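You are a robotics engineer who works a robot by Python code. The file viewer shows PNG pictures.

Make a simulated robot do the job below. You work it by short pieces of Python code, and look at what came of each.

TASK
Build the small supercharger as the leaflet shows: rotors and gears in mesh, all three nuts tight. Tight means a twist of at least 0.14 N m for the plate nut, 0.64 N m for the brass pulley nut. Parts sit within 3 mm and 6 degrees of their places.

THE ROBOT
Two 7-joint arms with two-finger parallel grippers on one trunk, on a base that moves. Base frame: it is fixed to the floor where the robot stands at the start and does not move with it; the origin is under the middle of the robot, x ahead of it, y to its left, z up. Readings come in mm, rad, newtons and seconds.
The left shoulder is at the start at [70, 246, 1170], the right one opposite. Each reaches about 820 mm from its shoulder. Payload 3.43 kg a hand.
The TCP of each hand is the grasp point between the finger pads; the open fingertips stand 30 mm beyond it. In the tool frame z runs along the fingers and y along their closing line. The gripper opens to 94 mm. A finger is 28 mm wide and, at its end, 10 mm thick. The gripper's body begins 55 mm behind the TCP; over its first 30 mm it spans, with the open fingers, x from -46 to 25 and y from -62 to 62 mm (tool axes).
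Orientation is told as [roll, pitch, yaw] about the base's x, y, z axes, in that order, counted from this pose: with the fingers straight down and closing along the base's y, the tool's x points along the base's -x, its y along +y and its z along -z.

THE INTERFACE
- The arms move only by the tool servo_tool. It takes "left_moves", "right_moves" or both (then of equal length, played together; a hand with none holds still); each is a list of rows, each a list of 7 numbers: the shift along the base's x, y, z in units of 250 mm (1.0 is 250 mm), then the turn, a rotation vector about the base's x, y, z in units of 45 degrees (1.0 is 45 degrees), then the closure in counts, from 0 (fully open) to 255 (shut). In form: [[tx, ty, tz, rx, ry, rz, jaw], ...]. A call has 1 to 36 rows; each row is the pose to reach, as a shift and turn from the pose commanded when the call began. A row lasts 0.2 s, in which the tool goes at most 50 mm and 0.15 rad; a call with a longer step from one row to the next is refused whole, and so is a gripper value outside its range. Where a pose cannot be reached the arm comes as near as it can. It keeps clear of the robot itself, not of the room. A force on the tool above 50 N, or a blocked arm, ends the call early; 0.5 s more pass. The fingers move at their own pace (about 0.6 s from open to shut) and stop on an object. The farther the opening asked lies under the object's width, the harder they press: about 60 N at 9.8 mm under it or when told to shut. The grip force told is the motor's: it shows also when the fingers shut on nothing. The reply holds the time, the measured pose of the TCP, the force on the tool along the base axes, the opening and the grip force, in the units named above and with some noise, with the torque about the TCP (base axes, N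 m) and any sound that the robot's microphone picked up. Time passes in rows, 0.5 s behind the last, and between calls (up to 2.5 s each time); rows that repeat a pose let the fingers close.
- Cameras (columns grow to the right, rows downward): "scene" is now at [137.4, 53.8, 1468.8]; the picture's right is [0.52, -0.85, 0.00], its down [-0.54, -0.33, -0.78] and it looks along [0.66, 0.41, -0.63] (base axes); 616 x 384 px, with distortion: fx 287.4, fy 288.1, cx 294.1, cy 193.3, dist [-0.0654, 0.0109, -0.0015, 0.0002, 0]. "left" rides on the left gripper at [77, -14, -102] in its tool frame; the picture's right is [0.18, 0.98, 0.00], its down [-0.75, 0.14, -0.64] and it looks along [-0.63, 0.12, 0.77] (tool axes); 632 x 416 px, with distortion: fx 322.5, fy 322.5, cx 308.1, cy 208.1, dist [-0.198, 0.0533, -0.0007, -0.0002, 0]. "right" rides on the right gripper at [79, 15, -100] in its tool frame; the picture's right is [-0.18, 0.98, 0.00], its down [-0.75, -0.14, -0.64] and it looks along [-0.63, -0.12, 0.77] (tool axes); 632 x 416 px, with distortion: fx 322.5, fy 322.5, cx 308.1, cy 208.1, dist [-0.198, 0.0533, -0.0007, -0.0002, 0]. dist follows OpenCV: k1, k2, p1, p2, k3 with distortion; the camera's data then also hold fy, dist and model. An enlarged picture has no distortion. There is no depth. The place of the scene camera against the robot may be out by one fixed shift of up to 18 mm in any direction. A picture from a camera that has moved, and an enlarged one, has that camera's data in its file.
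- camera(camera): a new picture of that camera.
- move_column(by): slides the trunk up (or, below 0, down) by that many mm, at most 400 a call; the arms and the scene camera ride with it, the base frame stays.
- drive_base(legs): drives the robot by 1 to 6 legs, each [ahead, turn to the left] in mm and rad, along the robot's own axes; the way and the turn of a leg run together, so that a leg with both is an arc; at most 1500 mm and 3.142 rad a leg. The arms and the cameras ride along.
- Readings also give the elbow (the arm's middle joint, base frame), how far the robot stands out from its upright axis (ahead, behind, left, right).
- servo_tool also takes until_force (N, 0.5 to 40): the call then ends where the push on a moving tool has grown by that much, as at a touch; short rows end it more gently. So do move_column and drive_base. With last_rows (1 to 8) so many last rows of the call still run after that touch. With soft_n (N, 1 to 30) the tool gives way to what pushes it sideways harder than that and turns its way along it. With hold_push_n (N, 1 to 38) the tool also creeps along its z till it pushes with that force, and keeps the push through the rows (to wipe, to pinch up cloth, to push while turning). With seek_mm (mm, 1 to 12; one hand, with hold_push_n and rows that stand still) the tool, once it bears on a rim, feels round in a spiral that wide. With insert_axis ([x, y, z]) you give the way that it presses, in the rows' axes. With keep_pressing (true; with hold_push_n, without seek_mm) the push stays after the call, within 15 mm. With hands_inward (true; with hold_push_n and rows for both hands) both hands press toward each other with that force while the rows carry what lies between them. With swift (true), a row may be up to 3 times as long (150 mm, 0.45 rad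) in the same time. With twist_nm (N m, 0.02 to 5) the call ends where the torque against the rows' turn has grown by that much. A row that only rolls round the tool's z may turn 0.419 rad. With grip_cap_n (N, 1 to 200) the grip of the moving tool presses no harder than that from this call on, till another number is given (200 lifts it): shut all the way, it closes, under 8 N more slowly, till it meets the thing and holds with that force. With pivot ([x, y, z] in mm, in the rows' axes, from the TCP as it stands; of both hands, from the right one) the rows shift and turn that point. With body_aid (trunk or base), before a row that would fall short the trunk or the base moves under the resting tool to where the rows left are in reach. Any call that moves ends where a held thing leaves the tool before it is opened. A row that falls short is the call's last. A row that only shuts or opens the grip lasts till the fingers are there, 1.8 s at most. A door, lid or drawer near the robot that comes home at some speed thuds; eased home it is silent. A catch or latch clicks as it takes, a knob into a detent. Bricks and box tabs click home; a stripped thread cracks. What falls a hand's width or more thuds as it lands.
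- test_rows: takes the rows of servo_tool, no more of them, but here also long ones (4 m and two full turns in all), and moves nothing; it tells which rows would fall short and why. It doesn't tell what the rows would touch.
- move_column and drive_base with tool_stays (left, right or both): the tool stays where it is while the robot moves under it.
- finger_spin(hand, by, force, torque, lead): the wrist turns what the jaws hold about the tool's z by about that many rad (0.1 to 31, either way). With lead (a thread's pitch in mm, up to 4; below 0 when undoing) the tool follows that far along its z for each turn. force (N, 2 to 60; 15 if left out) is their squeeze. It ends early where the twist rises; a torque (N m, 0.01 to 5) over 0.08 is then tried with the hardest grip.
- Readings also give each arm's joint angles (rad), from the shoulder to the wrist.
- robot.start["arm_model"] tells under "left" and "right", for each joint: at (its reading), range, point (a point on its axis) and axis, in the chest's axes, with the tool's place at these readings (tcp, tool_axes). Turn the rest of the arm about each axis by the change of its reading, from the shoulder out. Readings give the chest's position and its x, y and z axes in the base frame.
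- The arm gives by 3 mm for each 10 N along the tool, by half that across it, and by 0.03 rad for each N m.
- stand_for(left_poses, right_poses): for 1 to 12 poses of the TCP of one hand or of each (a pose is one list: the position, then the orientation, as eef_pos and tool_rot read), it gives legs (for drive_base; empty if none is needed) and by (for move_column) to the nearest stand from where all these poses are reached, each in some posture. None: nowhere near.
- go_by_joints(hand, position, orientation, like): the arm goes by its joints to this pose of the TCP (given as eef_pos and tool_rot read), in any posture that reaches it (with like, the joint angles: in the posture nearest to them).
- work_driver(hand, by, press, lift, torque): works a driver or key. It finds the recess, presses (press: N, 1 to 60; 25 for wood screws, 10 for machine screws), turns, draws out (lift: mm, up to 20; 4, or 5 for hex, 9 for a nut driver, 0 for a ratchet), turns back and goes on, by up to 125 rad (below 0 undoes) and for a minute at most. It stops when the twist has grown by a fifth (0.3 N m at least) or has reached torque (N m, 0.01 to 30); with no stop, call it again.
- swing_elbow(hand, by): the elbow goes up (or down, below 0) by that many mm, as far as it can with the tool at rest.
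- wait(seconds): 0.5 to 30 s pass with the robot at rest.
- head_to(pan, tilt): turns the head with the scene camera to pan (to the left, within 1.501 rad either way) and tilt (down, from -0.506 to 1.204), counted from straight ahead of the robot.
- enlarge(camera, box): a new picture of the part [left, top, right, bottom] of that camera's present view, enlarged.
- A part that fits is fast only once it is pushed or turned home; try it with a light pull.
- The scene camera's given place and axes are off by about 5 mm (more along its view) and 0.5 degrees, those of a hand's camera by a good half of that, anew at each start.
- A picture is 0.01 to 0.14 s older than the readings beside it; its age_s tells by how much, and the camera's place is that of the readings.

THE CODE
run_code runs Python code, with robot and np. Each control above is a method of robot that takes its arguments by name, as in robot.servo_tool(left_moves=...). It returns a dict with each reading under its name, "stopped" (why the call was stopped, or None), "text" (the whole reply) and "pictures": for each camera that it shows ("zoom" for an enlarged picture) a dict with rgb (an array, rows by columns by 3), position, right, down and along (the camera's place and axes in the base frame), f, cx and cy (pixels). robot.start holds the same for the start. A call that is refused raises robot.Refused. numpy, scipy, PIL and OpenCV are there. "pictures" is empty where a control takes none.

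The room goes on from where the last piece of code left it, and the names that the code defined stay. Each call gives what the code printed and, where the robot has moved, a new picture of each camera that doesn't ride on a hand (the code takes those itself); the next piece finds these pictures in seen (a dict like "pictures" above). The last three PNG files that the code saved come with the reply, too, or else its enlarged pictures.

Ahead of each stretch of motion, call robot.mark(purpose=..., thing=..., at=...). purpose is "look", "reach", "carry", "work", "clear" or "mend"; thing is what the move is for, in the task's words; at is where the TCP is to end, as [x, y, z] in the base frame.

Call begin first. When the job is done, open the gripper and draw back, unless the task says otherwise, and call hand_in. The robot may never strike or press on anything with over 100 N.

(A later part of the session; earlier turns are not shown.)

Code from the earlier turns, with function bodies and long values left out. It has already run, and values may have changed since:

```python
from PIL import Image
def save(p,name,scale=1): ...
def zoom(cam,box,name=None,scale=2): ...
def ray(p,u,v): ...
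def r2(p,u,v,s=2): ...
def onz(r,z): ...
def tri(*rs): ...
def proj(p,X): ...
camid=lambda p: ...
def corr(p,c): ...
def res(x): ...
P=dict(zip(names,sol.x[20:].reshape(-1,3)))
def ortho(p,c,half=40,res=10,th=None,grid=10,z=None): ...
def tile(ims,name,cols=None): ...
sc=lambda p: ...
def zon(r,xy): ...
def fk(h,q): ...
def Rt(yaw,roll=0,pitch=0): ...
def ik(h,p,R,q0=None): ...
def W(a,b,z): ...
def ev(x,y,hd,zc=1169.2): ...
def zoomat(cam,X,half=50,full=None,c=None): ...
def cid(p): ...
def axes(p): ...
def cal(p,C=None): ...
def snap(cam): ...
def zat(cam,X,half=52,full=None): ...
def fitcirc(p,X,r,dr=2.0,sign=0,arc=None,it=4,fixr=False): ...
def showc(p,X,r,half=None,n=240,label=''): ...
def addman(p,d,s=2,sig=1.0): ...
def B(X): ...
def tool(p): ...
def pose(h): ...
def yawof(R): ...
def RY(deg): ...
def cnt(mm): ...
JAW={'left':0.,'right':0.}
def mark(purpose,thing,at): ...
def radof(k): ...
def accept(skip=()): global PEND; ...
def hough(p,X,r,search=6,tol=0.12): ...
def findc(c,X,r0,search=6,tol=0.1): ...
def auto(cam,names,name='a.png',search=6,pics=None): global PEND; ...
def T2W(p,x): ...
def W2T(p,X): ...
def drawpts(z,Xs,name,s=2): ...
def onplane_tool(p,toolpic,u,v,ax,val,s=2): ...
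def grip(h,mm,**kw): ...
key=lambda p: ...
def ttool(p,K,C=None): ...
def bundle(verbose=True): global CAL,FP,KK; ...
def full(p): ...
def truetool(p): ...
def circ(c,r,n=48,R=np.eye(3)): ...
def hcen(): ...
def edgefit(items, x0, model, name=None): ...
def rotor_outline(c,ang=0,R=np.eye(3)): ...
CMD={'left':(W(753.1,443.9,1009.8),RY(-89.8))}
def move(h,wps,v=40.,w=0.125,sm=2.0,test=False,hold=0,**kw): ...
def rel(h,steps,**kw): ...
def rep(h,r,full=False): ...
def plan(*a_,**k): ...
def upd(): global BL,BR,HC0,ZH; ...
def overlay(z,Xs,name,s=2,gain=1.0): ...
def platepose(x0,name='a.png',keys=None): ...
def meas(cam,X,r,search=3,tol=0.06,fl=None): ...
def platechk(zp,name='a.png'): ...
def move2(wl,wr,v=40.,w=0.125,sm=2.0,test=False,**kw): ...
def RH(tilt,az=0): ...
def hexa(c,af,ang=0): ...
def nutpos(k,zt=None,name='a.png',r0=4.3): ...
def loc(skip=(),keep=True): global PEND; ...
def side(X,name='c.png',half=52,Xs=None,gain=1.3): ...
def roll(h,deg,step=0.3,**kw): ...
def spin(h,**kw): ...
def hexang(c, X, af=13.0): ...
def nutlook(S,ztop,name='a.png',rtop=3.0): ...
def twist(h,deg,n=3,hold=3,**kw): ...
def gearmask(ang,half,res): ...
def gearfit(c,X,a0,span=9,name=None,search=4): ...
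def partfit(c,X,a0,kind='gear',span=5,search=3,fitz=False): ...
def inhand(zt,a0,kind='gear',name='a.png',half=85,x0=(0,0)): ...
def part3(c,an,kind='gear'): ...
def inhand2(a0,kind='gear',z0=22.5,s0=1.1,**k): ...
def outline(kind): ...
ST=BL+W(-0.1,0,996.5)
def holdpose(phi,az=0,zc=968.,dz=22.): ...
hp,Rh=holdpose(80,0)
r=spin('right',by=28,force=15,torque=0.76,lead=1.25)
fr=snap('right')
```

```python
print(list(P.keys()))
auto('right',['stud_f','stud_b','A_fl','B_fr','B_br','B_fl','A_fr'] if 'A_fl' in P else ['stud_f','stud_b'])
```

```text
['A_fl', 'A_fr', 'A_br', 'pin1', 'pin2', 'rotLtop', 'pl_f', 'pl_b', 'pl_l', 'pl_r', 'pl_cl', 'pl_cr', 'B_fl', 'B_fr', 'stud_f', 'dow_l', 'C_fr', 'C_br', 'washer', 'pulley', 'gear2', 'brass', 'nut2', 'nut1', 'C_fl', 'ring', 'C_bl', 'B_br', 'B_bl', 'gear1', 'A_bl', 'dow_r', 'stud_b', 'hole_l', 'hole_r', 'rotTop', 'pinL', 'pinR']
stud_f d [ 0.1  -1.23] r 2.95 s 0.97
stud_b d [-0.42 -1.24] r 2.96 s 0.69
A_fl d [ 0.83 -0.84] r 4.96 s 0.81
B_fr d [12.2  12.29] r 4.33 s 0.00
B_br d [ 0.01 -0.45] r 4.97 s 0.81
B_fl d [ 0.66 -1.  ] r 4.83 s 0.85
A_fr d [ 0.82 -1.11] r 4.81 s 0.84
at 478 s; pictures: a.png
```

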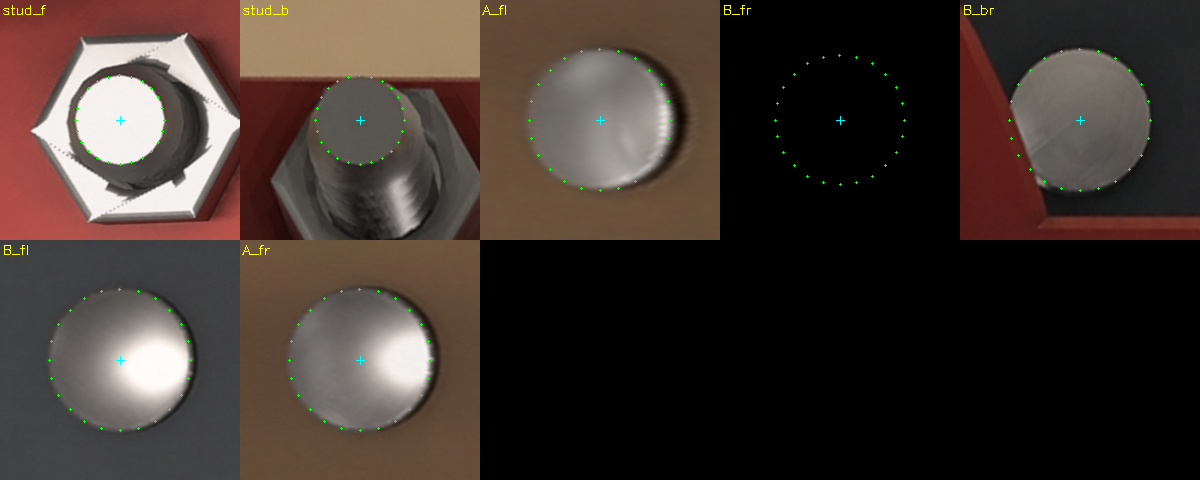

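```python
t,R=loc(skip=['B_fr'])
print(B(CMD['right'][0]))
z=zat('right',W(605.2,145.3,990),52);save(z,'a.png',2)
z=side(W(605.2,145.3,988),'c.png',52,gain=1.5)
```

```text
true tcp [ 605.31  145.49 1016.45] yaw 49.29 tilt [0.16 0.35] res 0.8
[ 605.42  144.34 1015.41]
at 478 s; pictures: a.png, c.png
```

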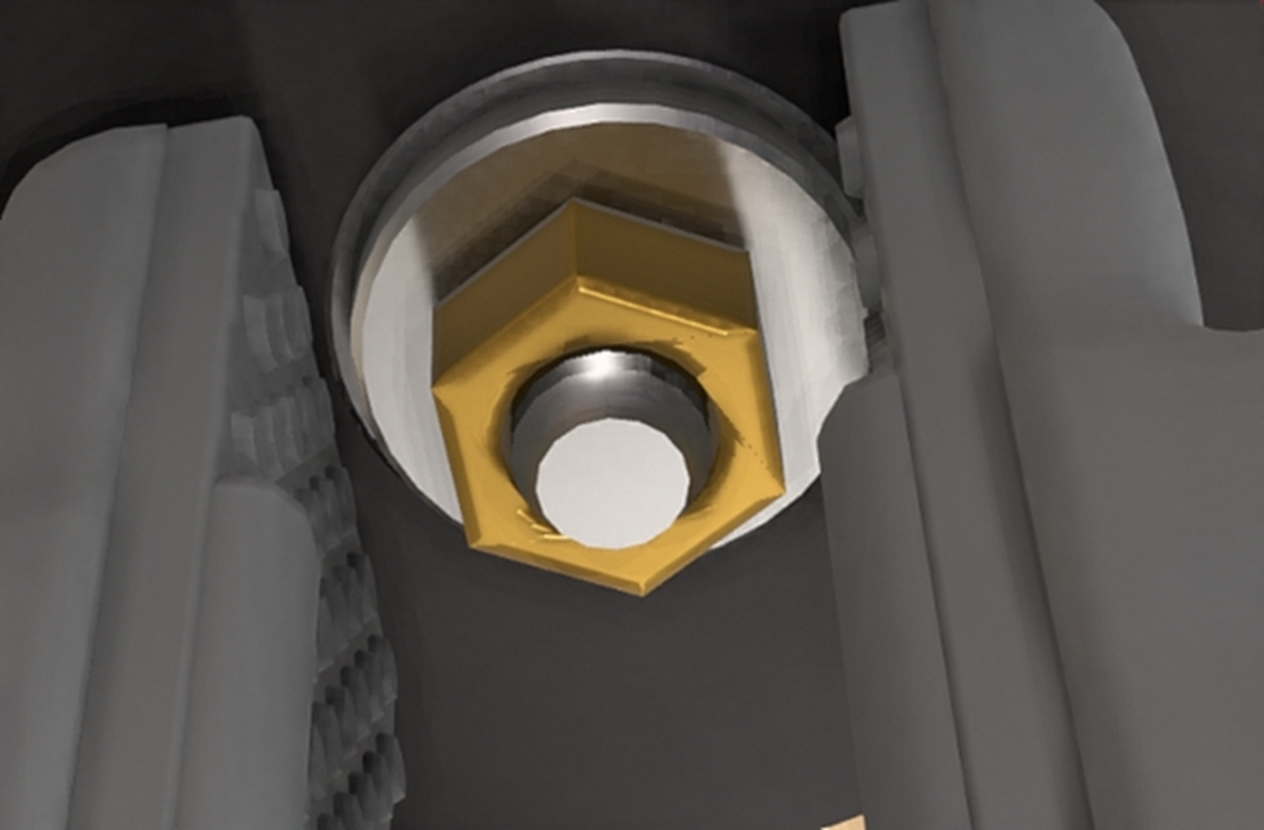

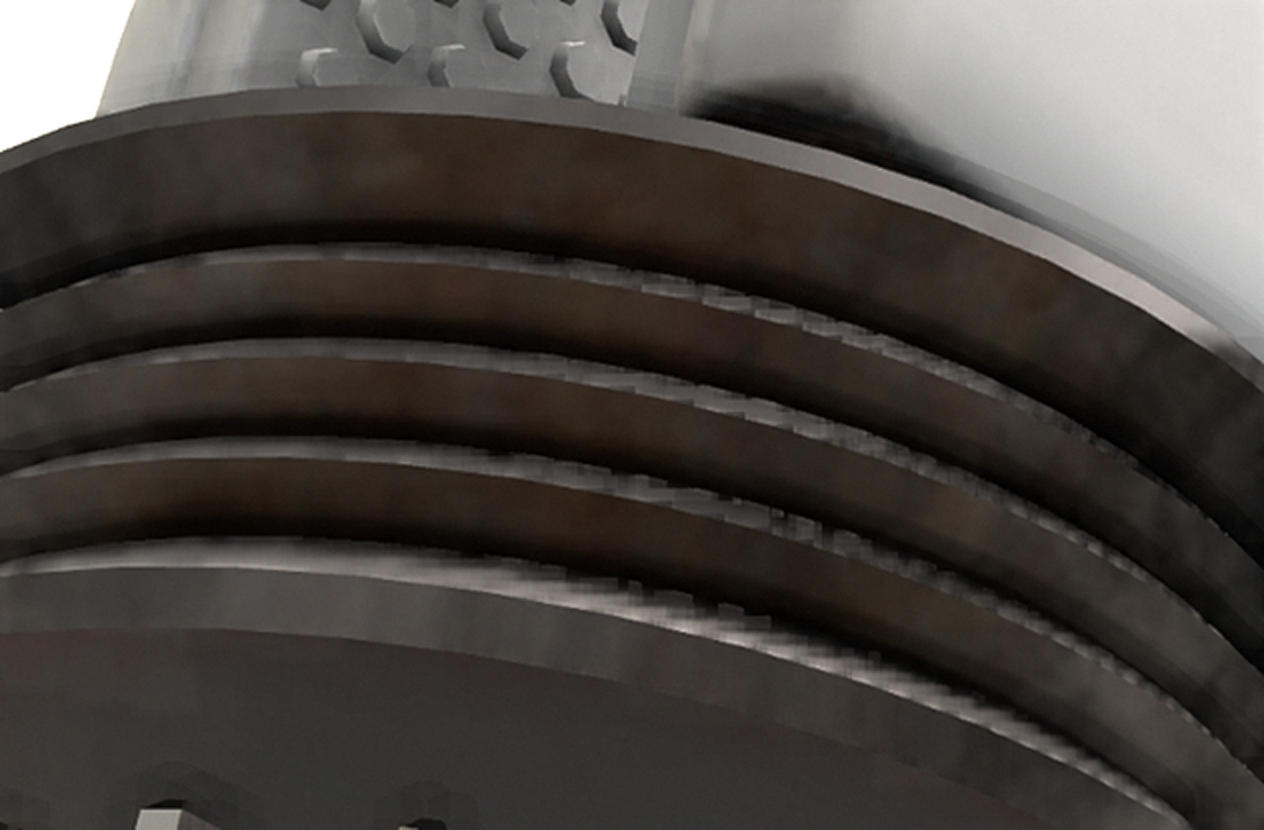

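```python
r=spin('right',by=14,force=15,torque=0.76,lead=0.3)
print(r['left_wrist_force'],r['left_ft_torque'],r['left_opening'])
fr=snap('right');save(fr,'b.png',1.5)
print(nutlook(ST,991.8))
z=zat('right',W(605.2,145.3,990),52);save(z,'c.png',2)
```

```text
right t 532.2 tcp [ 604.05  147.03 1017.34] yaw 147.50 tilt [-0.    0.85] F [ 1.24 -0.05 -0.1 ] T [-0.03 -0.01  0.01] open 20.8 grip 0.0
    fingers rolled: 13.998
    strokes: 6
[1.574, 0.155, 1.689, 1.665, 0.885, 2.063, 1.588] ['stopped', 'text', 't', 'trunk travel left (down, up)', 'robot x, y, heading', 'stands out', 'chest position', 'chest axes', 'head pan, tilt', 'fingers rolled', 'strokes', 'pictures']
[1.4, 0.7, 0.6] [0.03, -0.13, 0.04] 56.3
stud in tool [ 1.15  0.14 20.83] s 0.84 nut angle 53.5 hand - nut -26.0
(np.float64(53.5), np.float64(-26.000515061903116), array([  0.97,  -0.16, -20.84]))
at 532 s; pictures: scene, b.png, a.png, c.png
```

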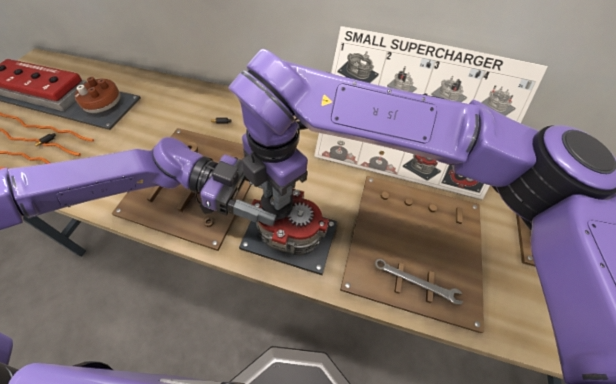

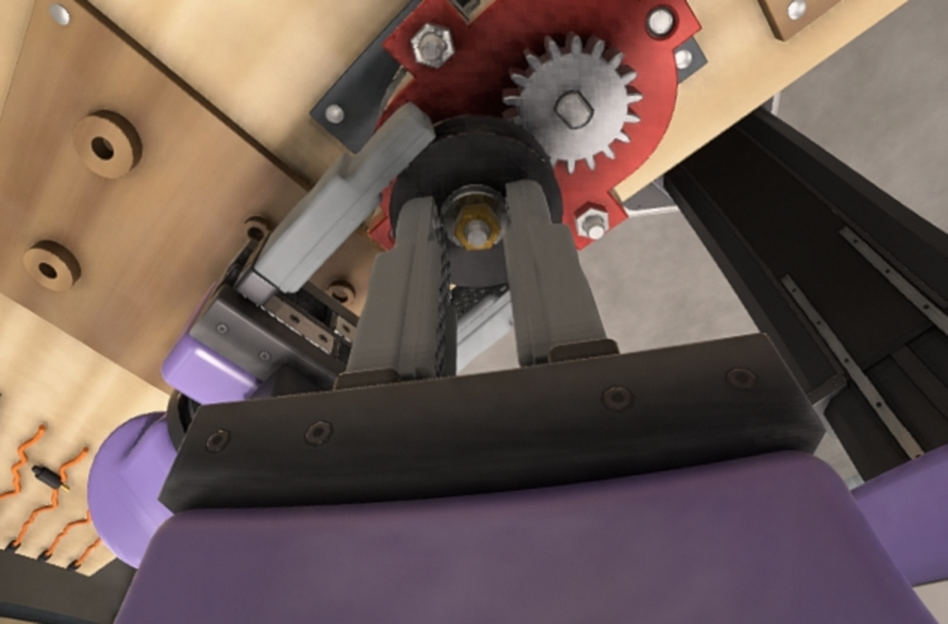

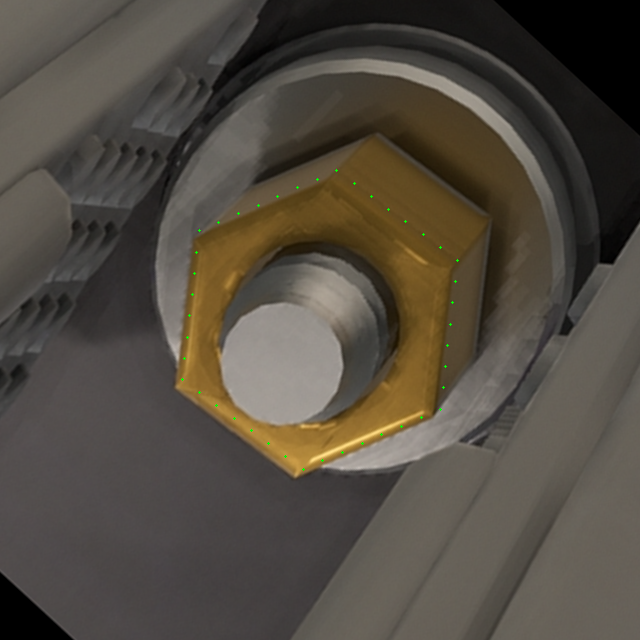

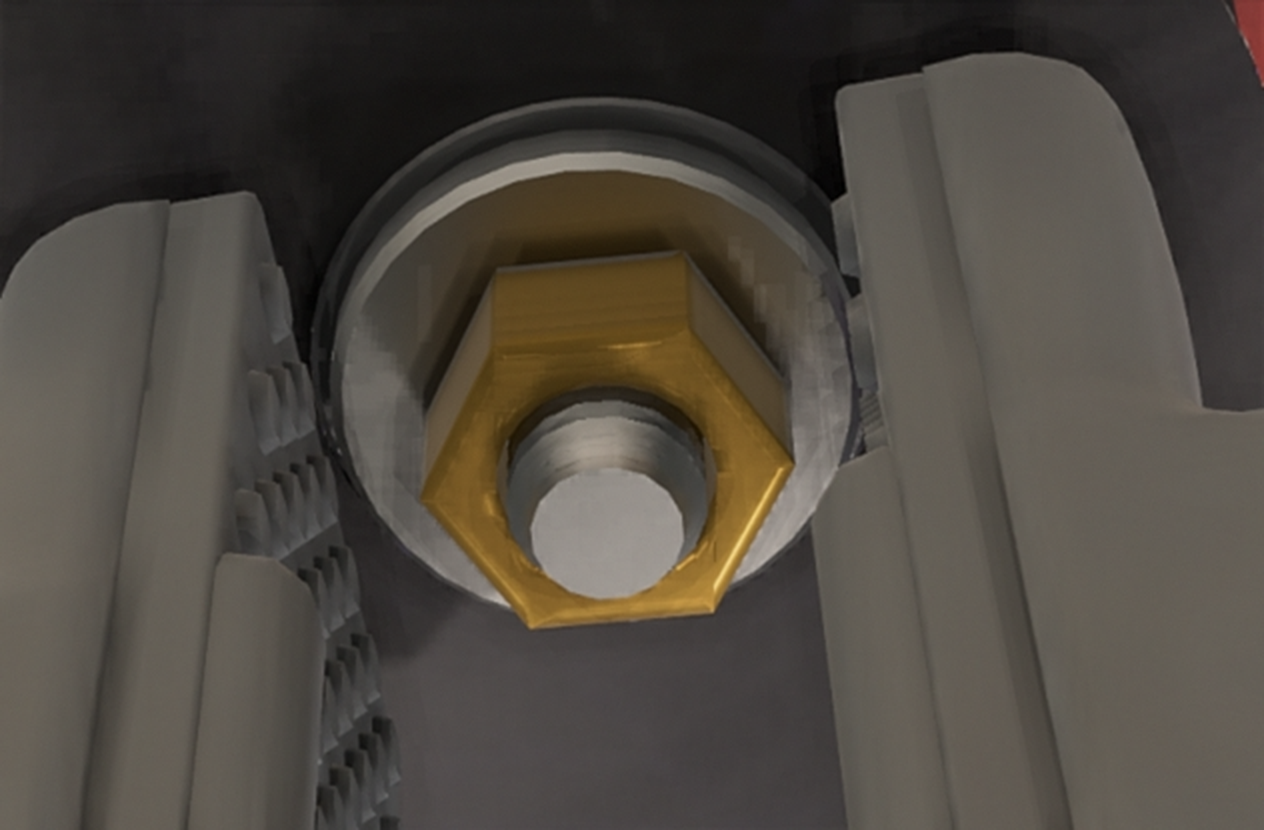

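```python
print(r['text'])
auto('right',['stud_f','stud_b','B_bl','B_fr','C_fl','A_br','C_bl'])
zz=zat('right',W(605.2,145.3,990),52)
```

```text
t: 532.2
left_eef_pos: [535.1, 329.7, 974.1]
left_tool_rot: [0.018, -1.394, -1.308]
left_wrist_force: [1.4, 0.7, 0.6]
left_mean force: [0.52, -0.04, 1.16]
left_ft_torque: [0.03, -0.13, 0.04]
left_opening: 56.3
left_gripper_force: 47.4
left_joint angles: [1.379, 1.087, 1.342, 1.881, 2.674, 1.075, 0.976]
left_elbow: [182.6, 590.4, 1129.9]
right_eef_pos: [540.5, 308.4, 1018.0]
right_tool_rot: [-0.014, -0.007, 2.858]
right_wrist_force: [1.2, 0.3, -0.1]
right_mean force: [-0.15, 0.09, 0.23]
right_ft_torque: [-0.03, -0.02, 0.01]
right_opening: 20.8
right_gripper_force: 0.0
right_joint angles: [1.574, 0.155, 1.689, 1.665, 0.885, 2.063, 1.588]
right_elbow: [648.9, -11.7, 1167.8]
trunk travel left (down, up): [-744.0, 96.0]
robot x, y, heading: [212.3, 54.9, 0.49]
stands out: [516.0, 272.0, 561.0, 319.0]
chest position: [210.8, 53.2, 1163.6]
chest axes: [[0.8823, 0.4706, -0.0001], [-0.4706, 0.8823, -0.0001], [0.0001, 0.0001, 1.0]]
head pan, tilt: [0.099, 0.977]
fingers rolled: 13.998
strokes: 6
stud_f d [-0.57  1.26] r 2.96 s 0.93
stud_b d [-0.93  1.2 ] r 2.93 s 0.68
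B_bl d [-1.39  1.18] r 4.98 s 0.94
B_fr d [-1.17  1.75] r 4.80 s 0.75
C_fl d [-1.09  1.85] r 4.81 s 0.76
A_br d [-2.06  0.59] r 4.91 s 0.74
C_bl d [12.24 12.24] r 3.99 s 0.00
at 532 s; pictures: a.png
```

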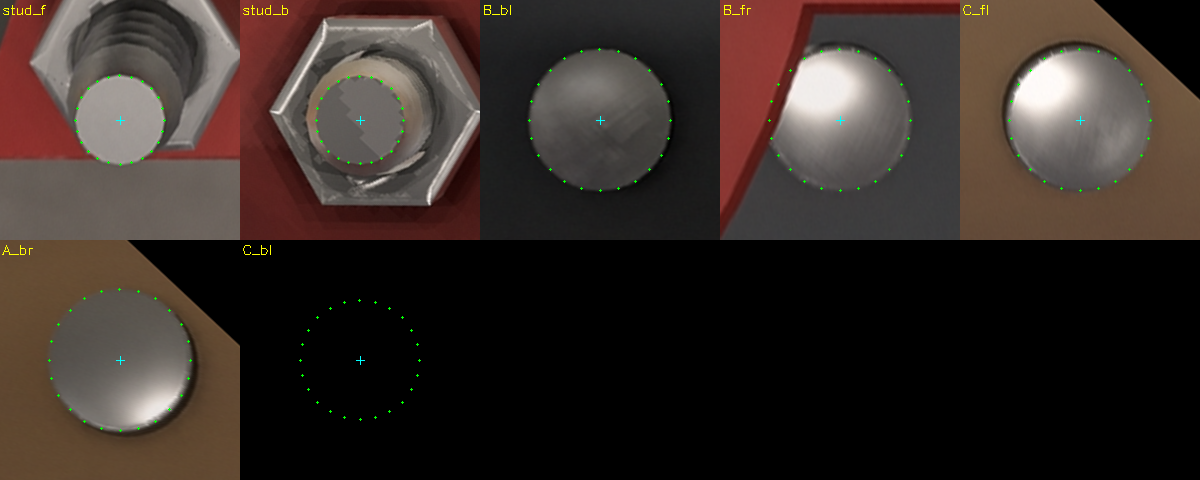

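```python
t,R=loc(skip=['C_bl'])
c=cal(zz);save(zz,'c.png',2)
X,rr,s=findc(c,ST,3.0,3,0.08);print('shaft top',B(X),rr,s)
def rings(zt,zb,zw,ang):
    pts=[]
    for z in (zt,zb):pts+=list(hexa(np.r_[X[:2],z],13,ang))
    for a in np.linspace(0,2*np.pi,72,endpoint=False):pts.append(np.r_[X[:2],zw]+W(9.5*np.cos(a),9.5*np.sin(a),0))
    return np.array(pts)
overlay(zz,[rings(991.8,985.3,985.3,53.5)],'a.png',gain=1.5)
```

```text
true tcp [ 604.89  145.71 1018.14] yaw 147.52 tilt [0.19 0.78] res 0.7
shaft top [604.91 146.6  996.5 ] 2.9448071537971976 0.8371869387686605
at 532 s; pictures: c.png, a.png
```

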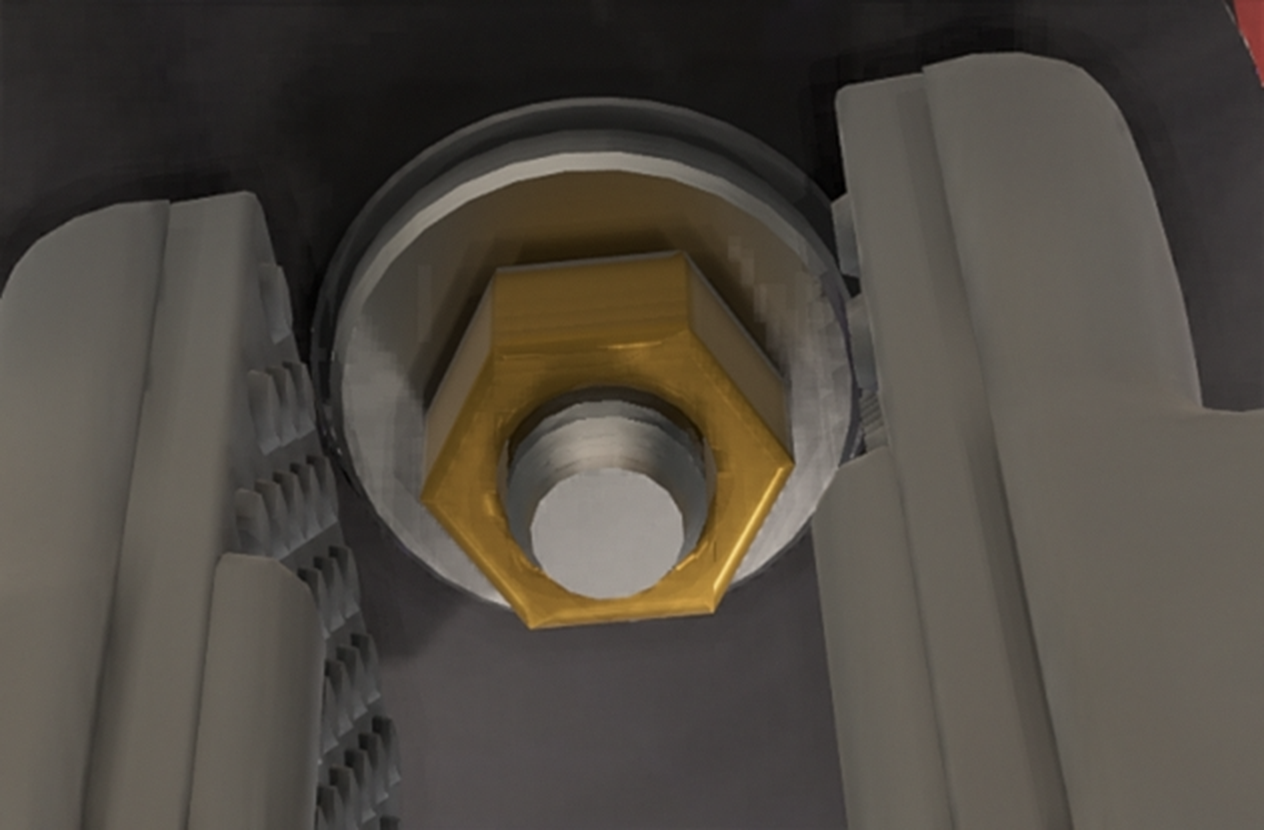

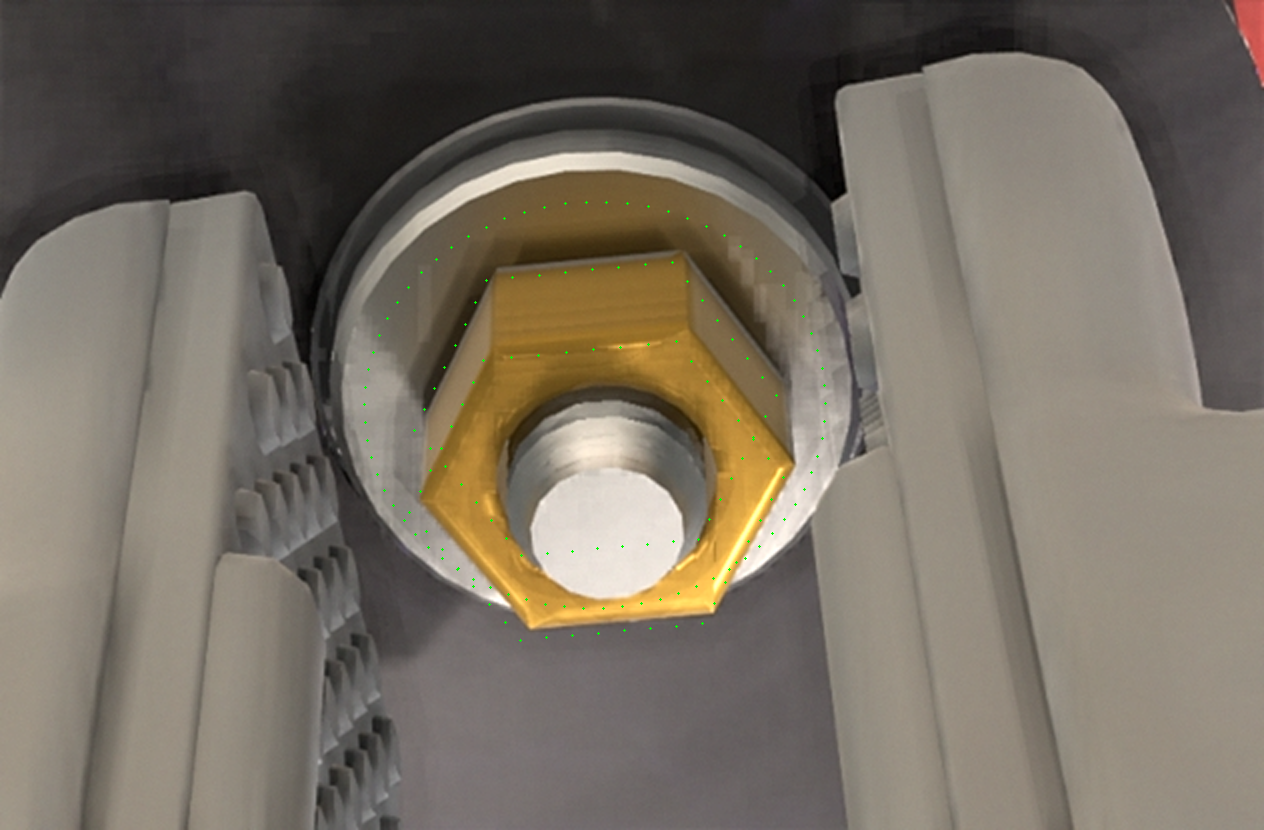

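```python
robot.mark(purpose='work',thing='brass nut',at=[float(x) for x in W(605.2,145.3,1016)])
p0=CMD['right'][0]
r=move('right',[(p0+W(0.27,-0.41,-2.1),RY(173.5),None)],hold=1)
print(nutlook(ST,991.3,'b.png'))
auto('right',['stud_f','stud_b','B_bl','B_fr','C_fl','A_br','B_br'])
```

```text
right t 533.8 tcp [ 604.46  146.19 1015.  ] yaw -186.53 tilt [ 0.25 -0.15] F [-0.51  0.04 -0.7 ] T [ 0.04 -0.01  0.  ] open 20.8 grip 0.1
    right joints allow a turn about the tool's z of: [2.443, -4.189]
   cmd [ 604.32  146.62 1015.24] yaw -186.50
stud in tool [ 1.08  0.03 18.5 ] s 0.92 nut angle 54.0 hand - nut -0.5
(np.float64(54.0), np.float64(-0.5330969698025854), array([  1.17,   0.12, -18.5 ]))
stud_f d [0.36 6.03] r 3.26 s 0.07
stud_b d [-0.56  0.6 ] r 2.93 s 0.65
B_bl d [-1.33  0.  ] r 4.97 s 0.94
B_fr d [4.68 1.37] r 5.28 s 0.08
C_fl d [-0.87  0.8 ] r 4.86 s 0.71
A_br d [12.24 12.24] r 3.99 s 0.00
B_br d [1.65 2.85] r 4.40 s 0.00
at 534 s; pictures: scene, b.png, a.png
```

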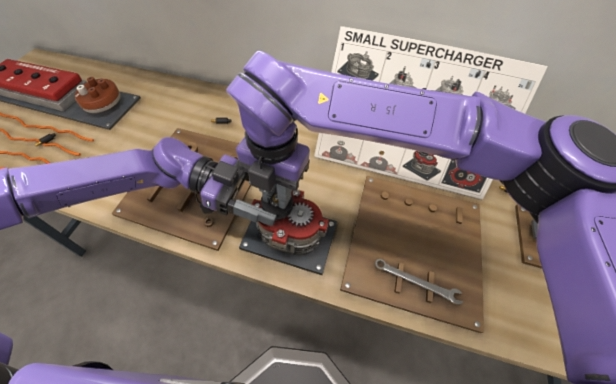

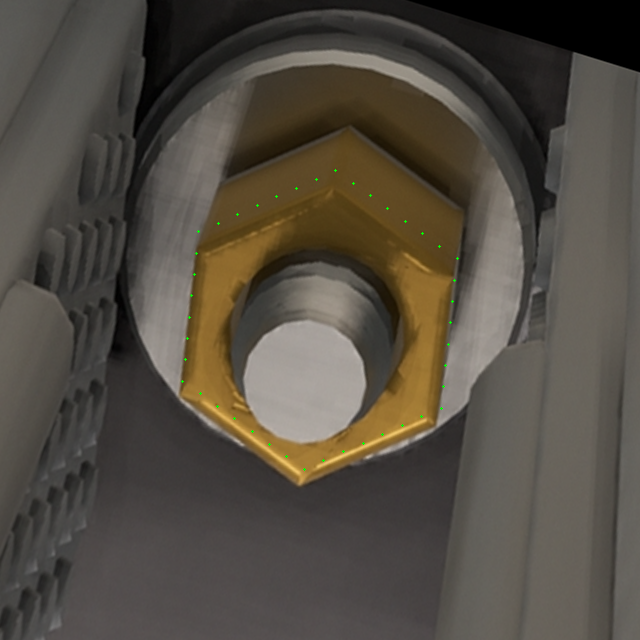

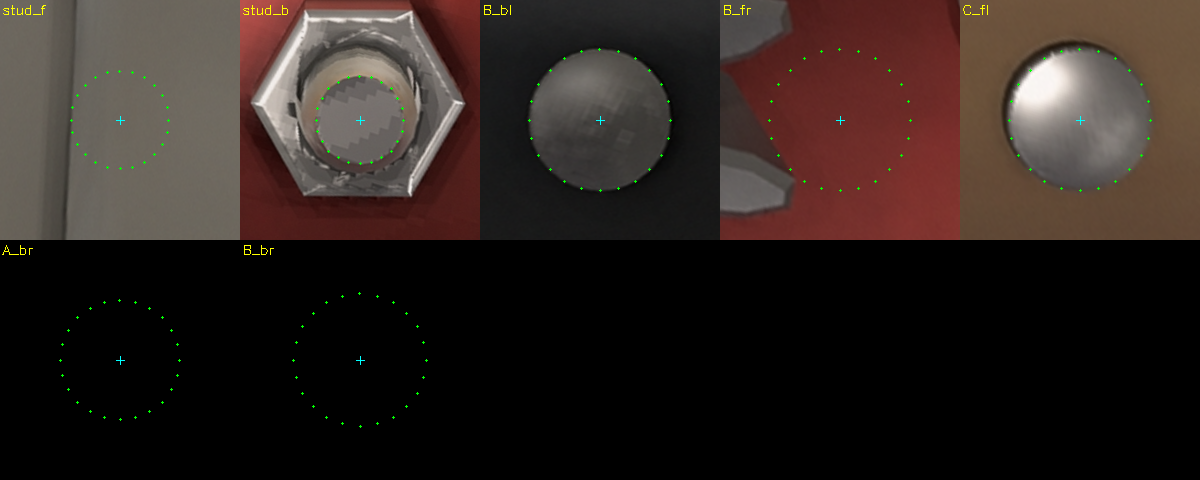

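```python
t,R=loc(skip=['stud_f','B_fr','A_br','B_br'])
zz=zat('right',W(605.2,145.3,990),52);save(zz,'c.png',2)
```

```text
true tcp [ 605.1   145.64 1016.05] yaw -186.56 tilt [ 0.48 -0.12] res 0.9
at 534 s; pictures: c.png
```

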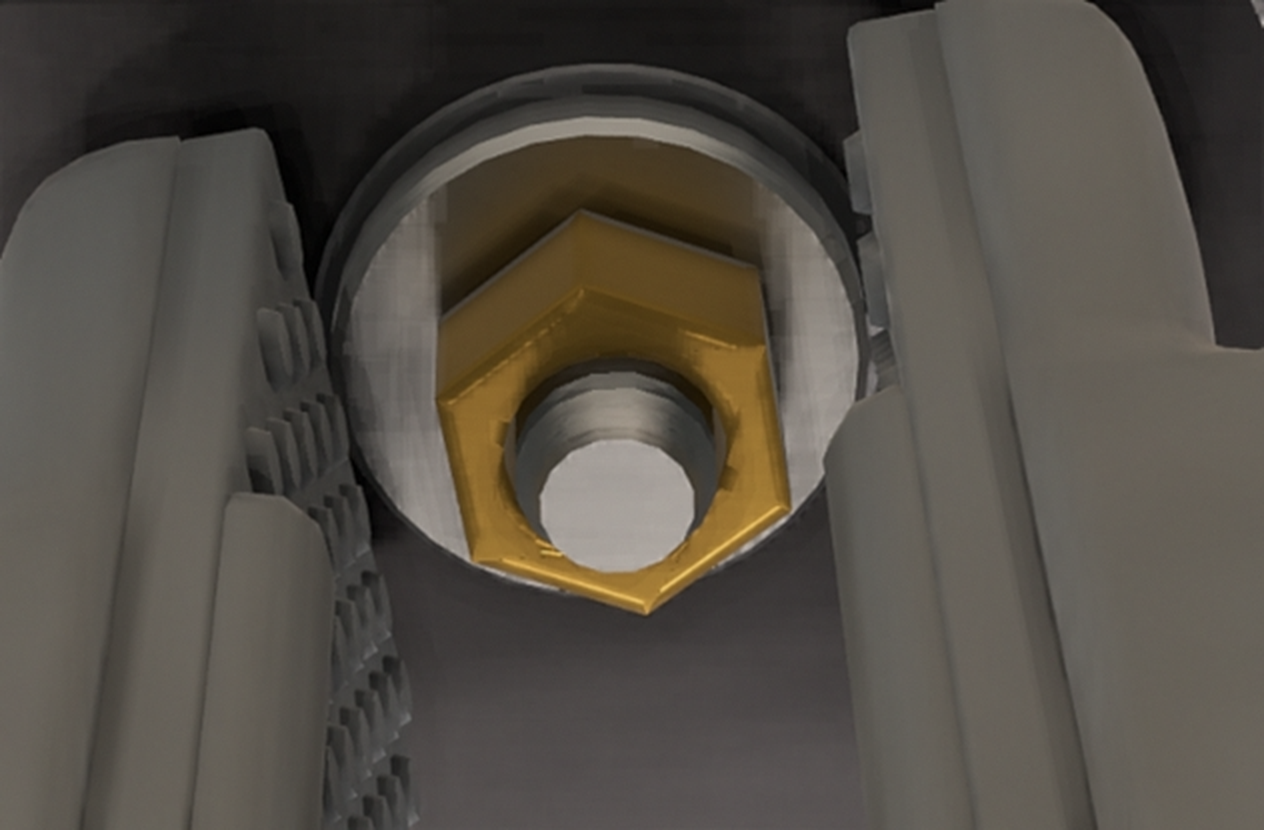

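```python
j=round(JAW['right'],1)
rows=[[0,0,0.8/250,0,0,0,j]]*2+[[0,0,0.8/250,0,0,0,255]]*3
r=robot.servo_tool(right_moves=rows);rep('right',r);JAW['right']=255;CMD['right']=(CMD['right'][0]+[0,0,0.8],CMD['right'][1])
if 11<r['right_opening']<14:
    r=twist('right',8,n=3,hold=2)
    print('left T',r['left_ft_torque'],r['left_wrist_force'])
print(nutlook(ST,992.5,'b.png'))
```

```text
right t 535.0 tcp [ 603.8   147.55 1015.38] yaw -186.53 tilt [ 0.22 -0.07] F [-1.61 -0.16 -0.9 ] T [-0.02  0.04  0.02] open 11.7 grip 59.8
    right joints allow a turn about the tool's z of: [2.443, -4.189]
right t 536.1 tcp [ 604.53  147.83 1016.21] yaw -193.52 tilt [ 0.05 -0.38] F [-2.  -1.5  0.5] T [-0.08  0.06  0.38] open 11.7 grip 59.8
    right joints allow a turn about the tool's z of: [2.269, -4.363]
left T [-0.02, -0.02, -0.33] [2.1, 2.0, 0.3]
stud in tool [ 1.4   0.05 19.72] s 0.82 nut angle 48.0 hand - nut -1.5
(np.float64(48.0), np.float64(-1.5244802306900453), array([  1.45,  -0.11, -19.71]))
at 536 s; pictures: scene, b.png
```

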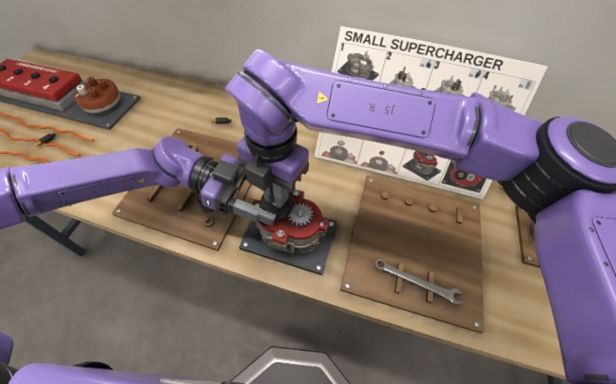

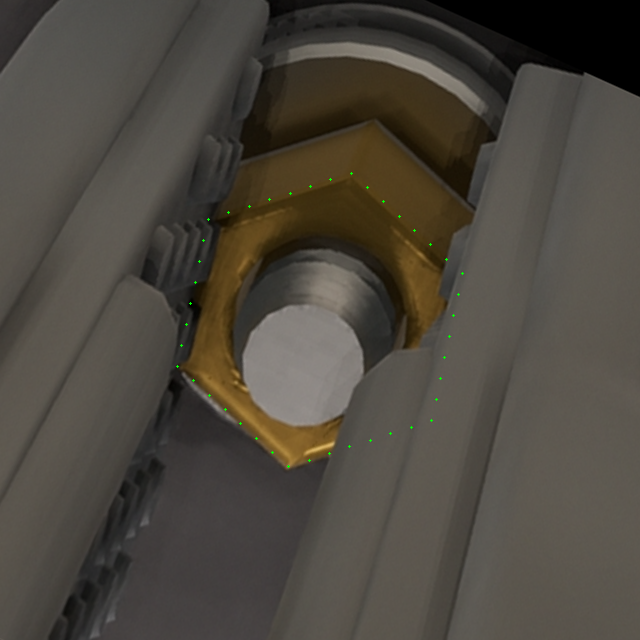

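```python
T0=0.38
for k in range(3):
    r=twist('right',7,n=2,hold=1)
    T=r['right_ft_torque'][2];print('   Tz',T,'left T',r['left_ft_torque'],r['left_wrist_force'])
    if T>0.74 or r['right_opening']>13.2 or T<T0-0.05:break
    T0=T
print(nutlook(ST,992.5,'b.png'))
```

```text
right t 537.1 tcp [ 605.16  145.65 1015.91] yaw 159.82 tilt [ 0.25 -0.12] F [-1.75  1.13  0.7 ] T [ 0.08 -0.03  0.56] open 12.2 grip 60.2
    right joints allow a turn about the tool's z of: [2.269, -4.538]
   Tz 0.56 left T [0.01, 0.02, -0.49] [2.3, -0.4, 0.1]
right t 538.1 tcp [ 605.5   146.23 1016.84] yaw 152.64 tilt [ 0.34 -0.33] F [-0.24 -1.18  0.3 ] T [-0.04  0.05  0.49] open 12.8 grip 60.3
    right joints allow a turn about the tool's z of: [2.094, -4.538]
   Tz 0.49 left T [-0.01, -0.1, -0.54] [0.0, 0.7, 0.7]
stud in tool [-0.16  0.03 20.34] s 0.81 nut angle 45.5 hand - nut -12.9
(np.float64(45.5), np.float64(-12.856365778870412), array([ -0.01,  -0.07, -20.34]))
at 538 s; pictures: scene, b.png
```

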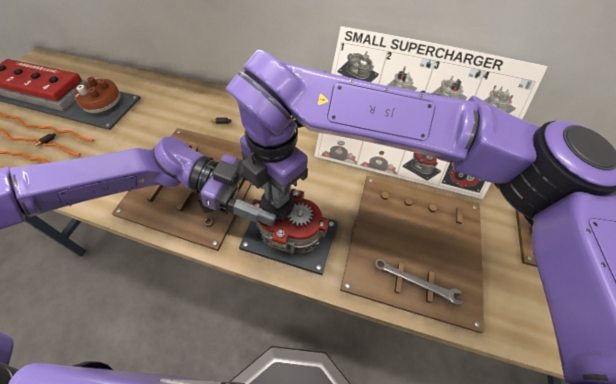

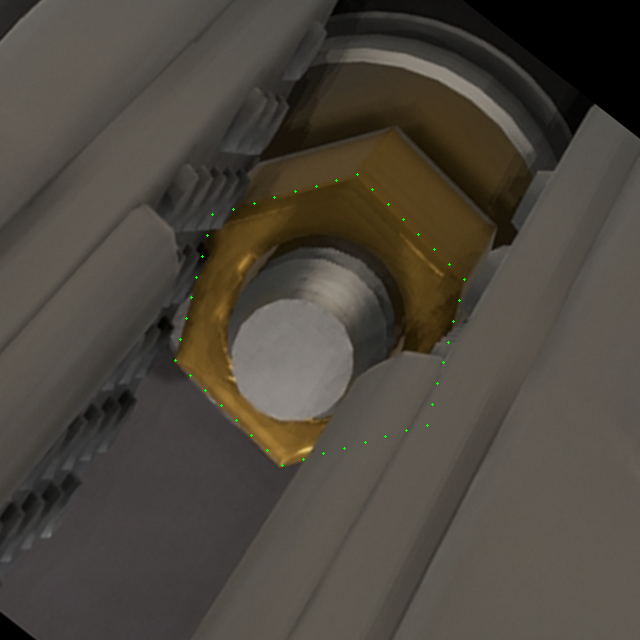

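```python
z=zoom('scene',[364,240,474,320]);z['cam']='scene';save(z,'a.png',2)
z2=zoom('scene',[360,248,412,281]);z2['cam']='scene';save(z2,'b.png',2)
ZW=[z,z2]
for k in ('C_fl','C_fr','C_br','C_bl','ring','B_fr','dow_r','stud_f','stud_b','rotTop'):print(k,B(P[k]))
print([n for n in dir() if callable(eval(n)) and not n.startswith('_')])
```

```text
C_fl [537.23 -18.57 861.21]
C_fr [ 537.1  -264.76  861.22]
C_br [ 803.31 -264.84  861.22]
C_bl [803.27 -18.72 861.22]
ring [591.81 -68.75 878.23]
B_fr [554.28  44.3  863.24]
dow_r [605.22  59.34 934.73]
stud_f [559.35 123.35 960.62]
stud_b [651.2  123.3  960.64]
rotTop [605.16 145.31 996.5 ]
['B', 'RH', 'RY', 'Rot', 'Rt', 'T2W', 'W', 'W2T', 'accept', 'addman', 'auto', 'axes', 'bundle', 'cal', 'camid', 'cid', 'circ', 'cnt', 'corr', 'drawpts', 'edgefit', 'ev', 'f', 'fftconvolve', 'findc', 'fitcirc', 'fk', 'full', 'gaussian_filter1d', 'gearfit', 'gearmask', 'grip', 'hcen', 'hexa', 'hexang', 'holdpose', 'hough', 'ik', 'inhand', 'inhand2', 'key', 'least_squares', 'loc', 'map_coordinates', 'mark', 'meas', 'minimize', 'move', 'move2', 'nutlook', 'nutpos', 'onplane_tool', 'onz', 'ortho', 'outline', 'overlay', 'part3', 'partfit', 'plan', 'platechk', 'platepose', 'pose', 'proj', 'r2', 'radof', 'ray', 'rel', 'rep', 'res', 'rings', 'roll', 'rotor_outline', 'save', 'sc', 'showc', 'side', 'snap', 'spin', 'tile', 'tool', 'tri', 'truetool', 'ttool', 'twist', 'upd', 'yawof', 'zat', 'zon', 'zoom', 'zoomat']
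at 538 s; pictures: a.png, b.png
```

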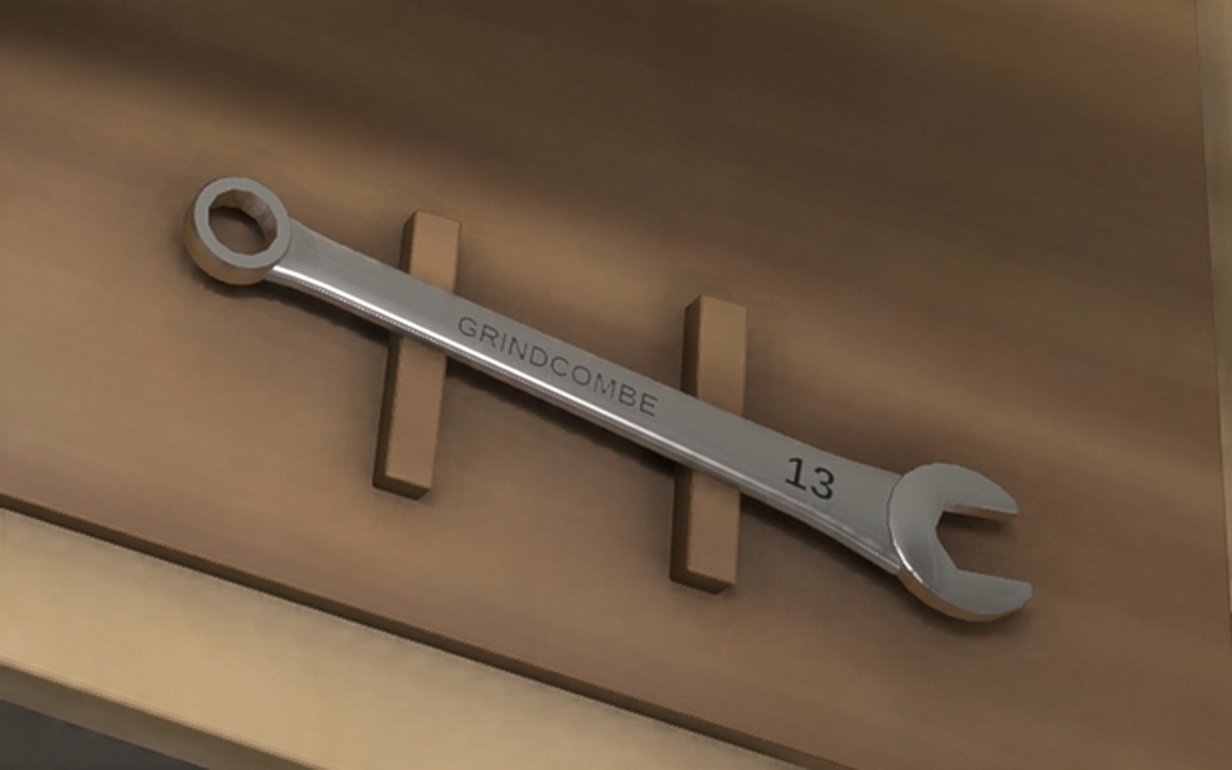

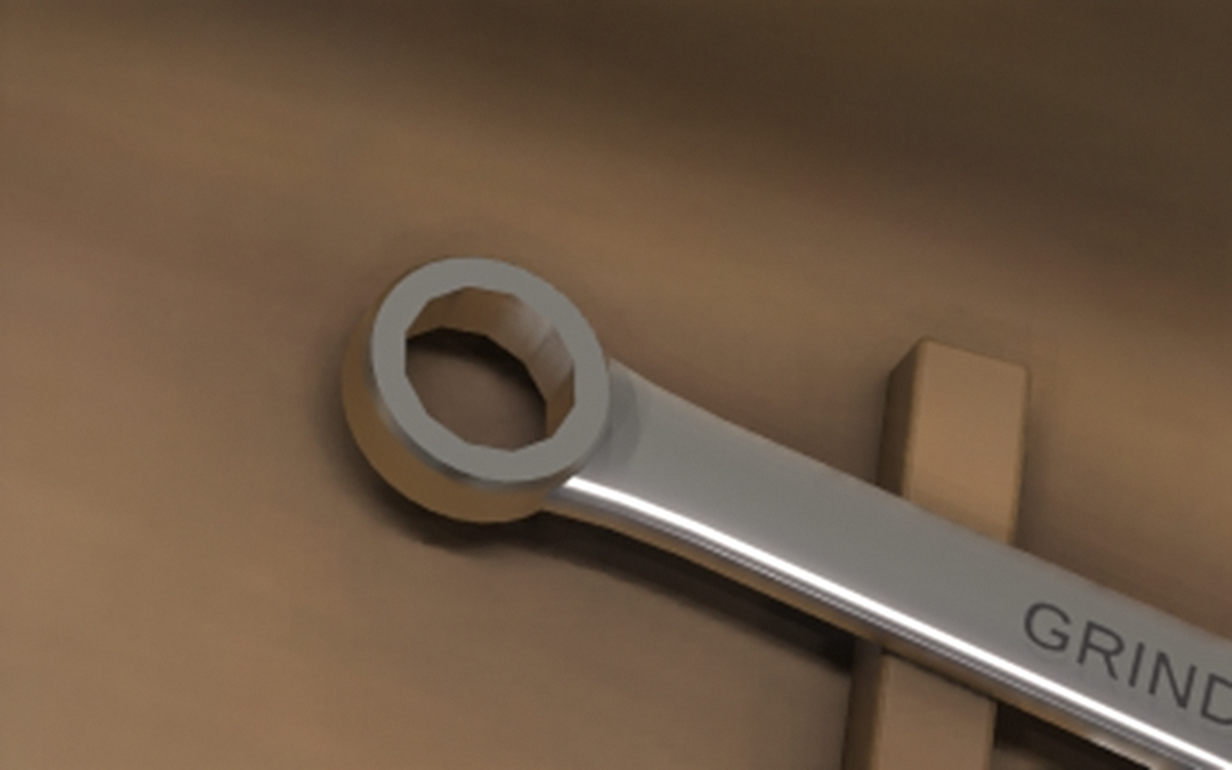

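```python
c=cal(ZW[0])
im=ortho(c,W(585,-150,875),100,6,grid=10);Image.fromarray(im[330:870]).save('a.png')
c=cal(ZW[1])
im=ortho(c,P['ring'],16,20,grid=2);Image.fromarray(im).save('b.png')
z3=zoom('scene',[426,280,478,313]);z3['cam']='scene';save(z3,'c.png',2);ZW.append(z3)
```

```text
at 538 s; pictures: a.png, b.png, c.png
```

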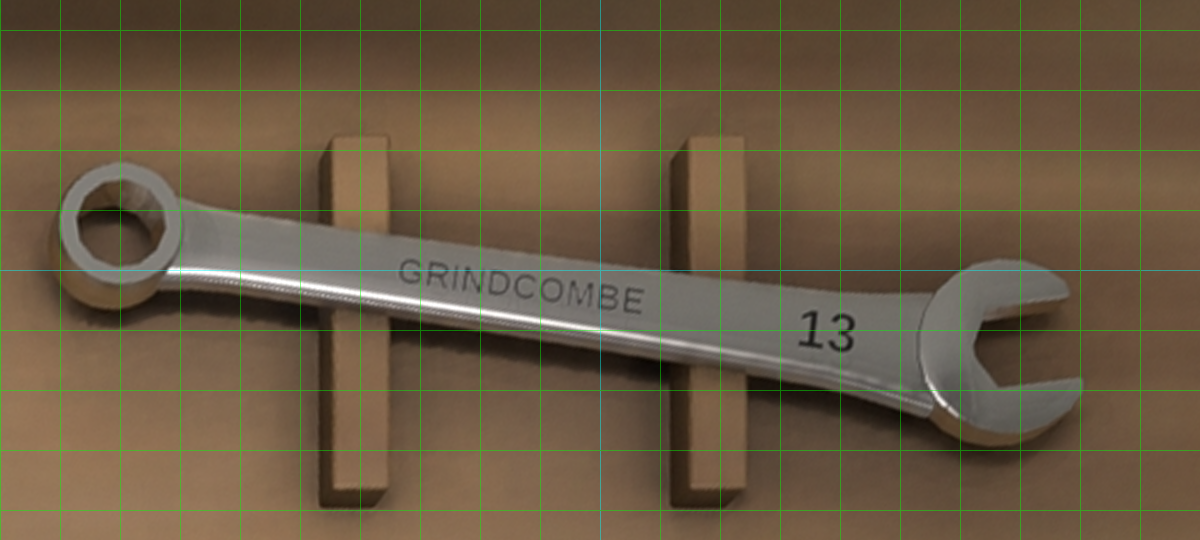

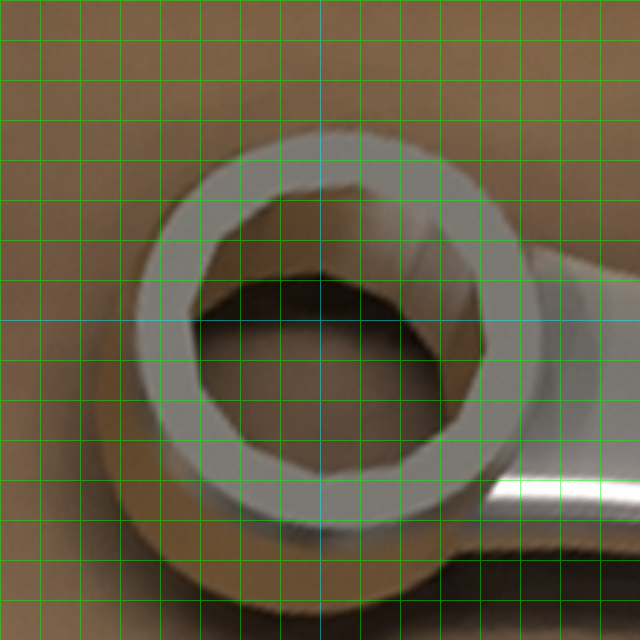

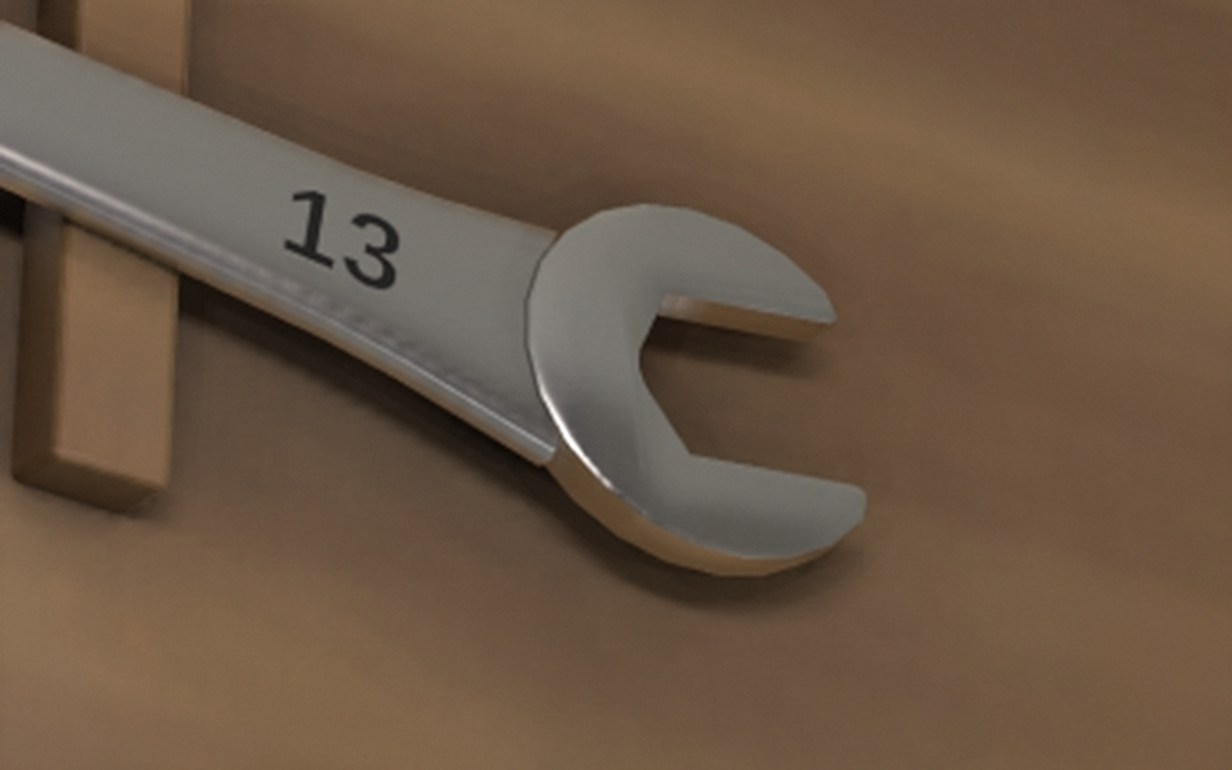

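```python
p0=CMD['right'][0]
mark('clear','brass nut',p0+W(0,0,30))
j=cnt(30)
rows=[[0,0,0,0,0,0,round(j,1)]]*2+[[0,0,dz/250,0,0,0,round(j,1)] for dz in (6,16,26,30)]
r=robot.servo_tool(right_moves=rows);rep('right',r);JAW['right']=j;CMD['right']=(p0+W(0,0,30),CMD['right'][1])
print('left T',r['left_ft_torque'],r['left_wrist_force'])
print(nutlook(ST,992.5,'b.png'))
GP=W(582.0,-145,935)
move('right',[(W(600,60,1050),RY(140),None),(W(588,-100,1000),RY(100),None),(GP,RY(82.5),None)],test=True)
```

```text
right t 539.9 tcp [ 606.53  145.38 1045.23] yaw 151.56 tilt [ 0.19 -0.3 ] F [-0.74  0.32  0.1 ] T [ 0.02  0.02 -0.02] open 30.0 grip 0.1
    right joints allow a turn about the tool's z of: [2.094, -4.538]
left T [-0.01, 0.0, -0.02] [0.1, 0.1, 1.0]
stud in tool [ 0.16 -0.21 48.73] s 0.84 nut angle 55.0 hand - nut -23.4
(np.float64(55.0), np.float64(-23.436452674869884), array([  0.42,  -0.03, -48.73]))
13 every row is in reach
at 540 s; pictures: scene, b.png
```

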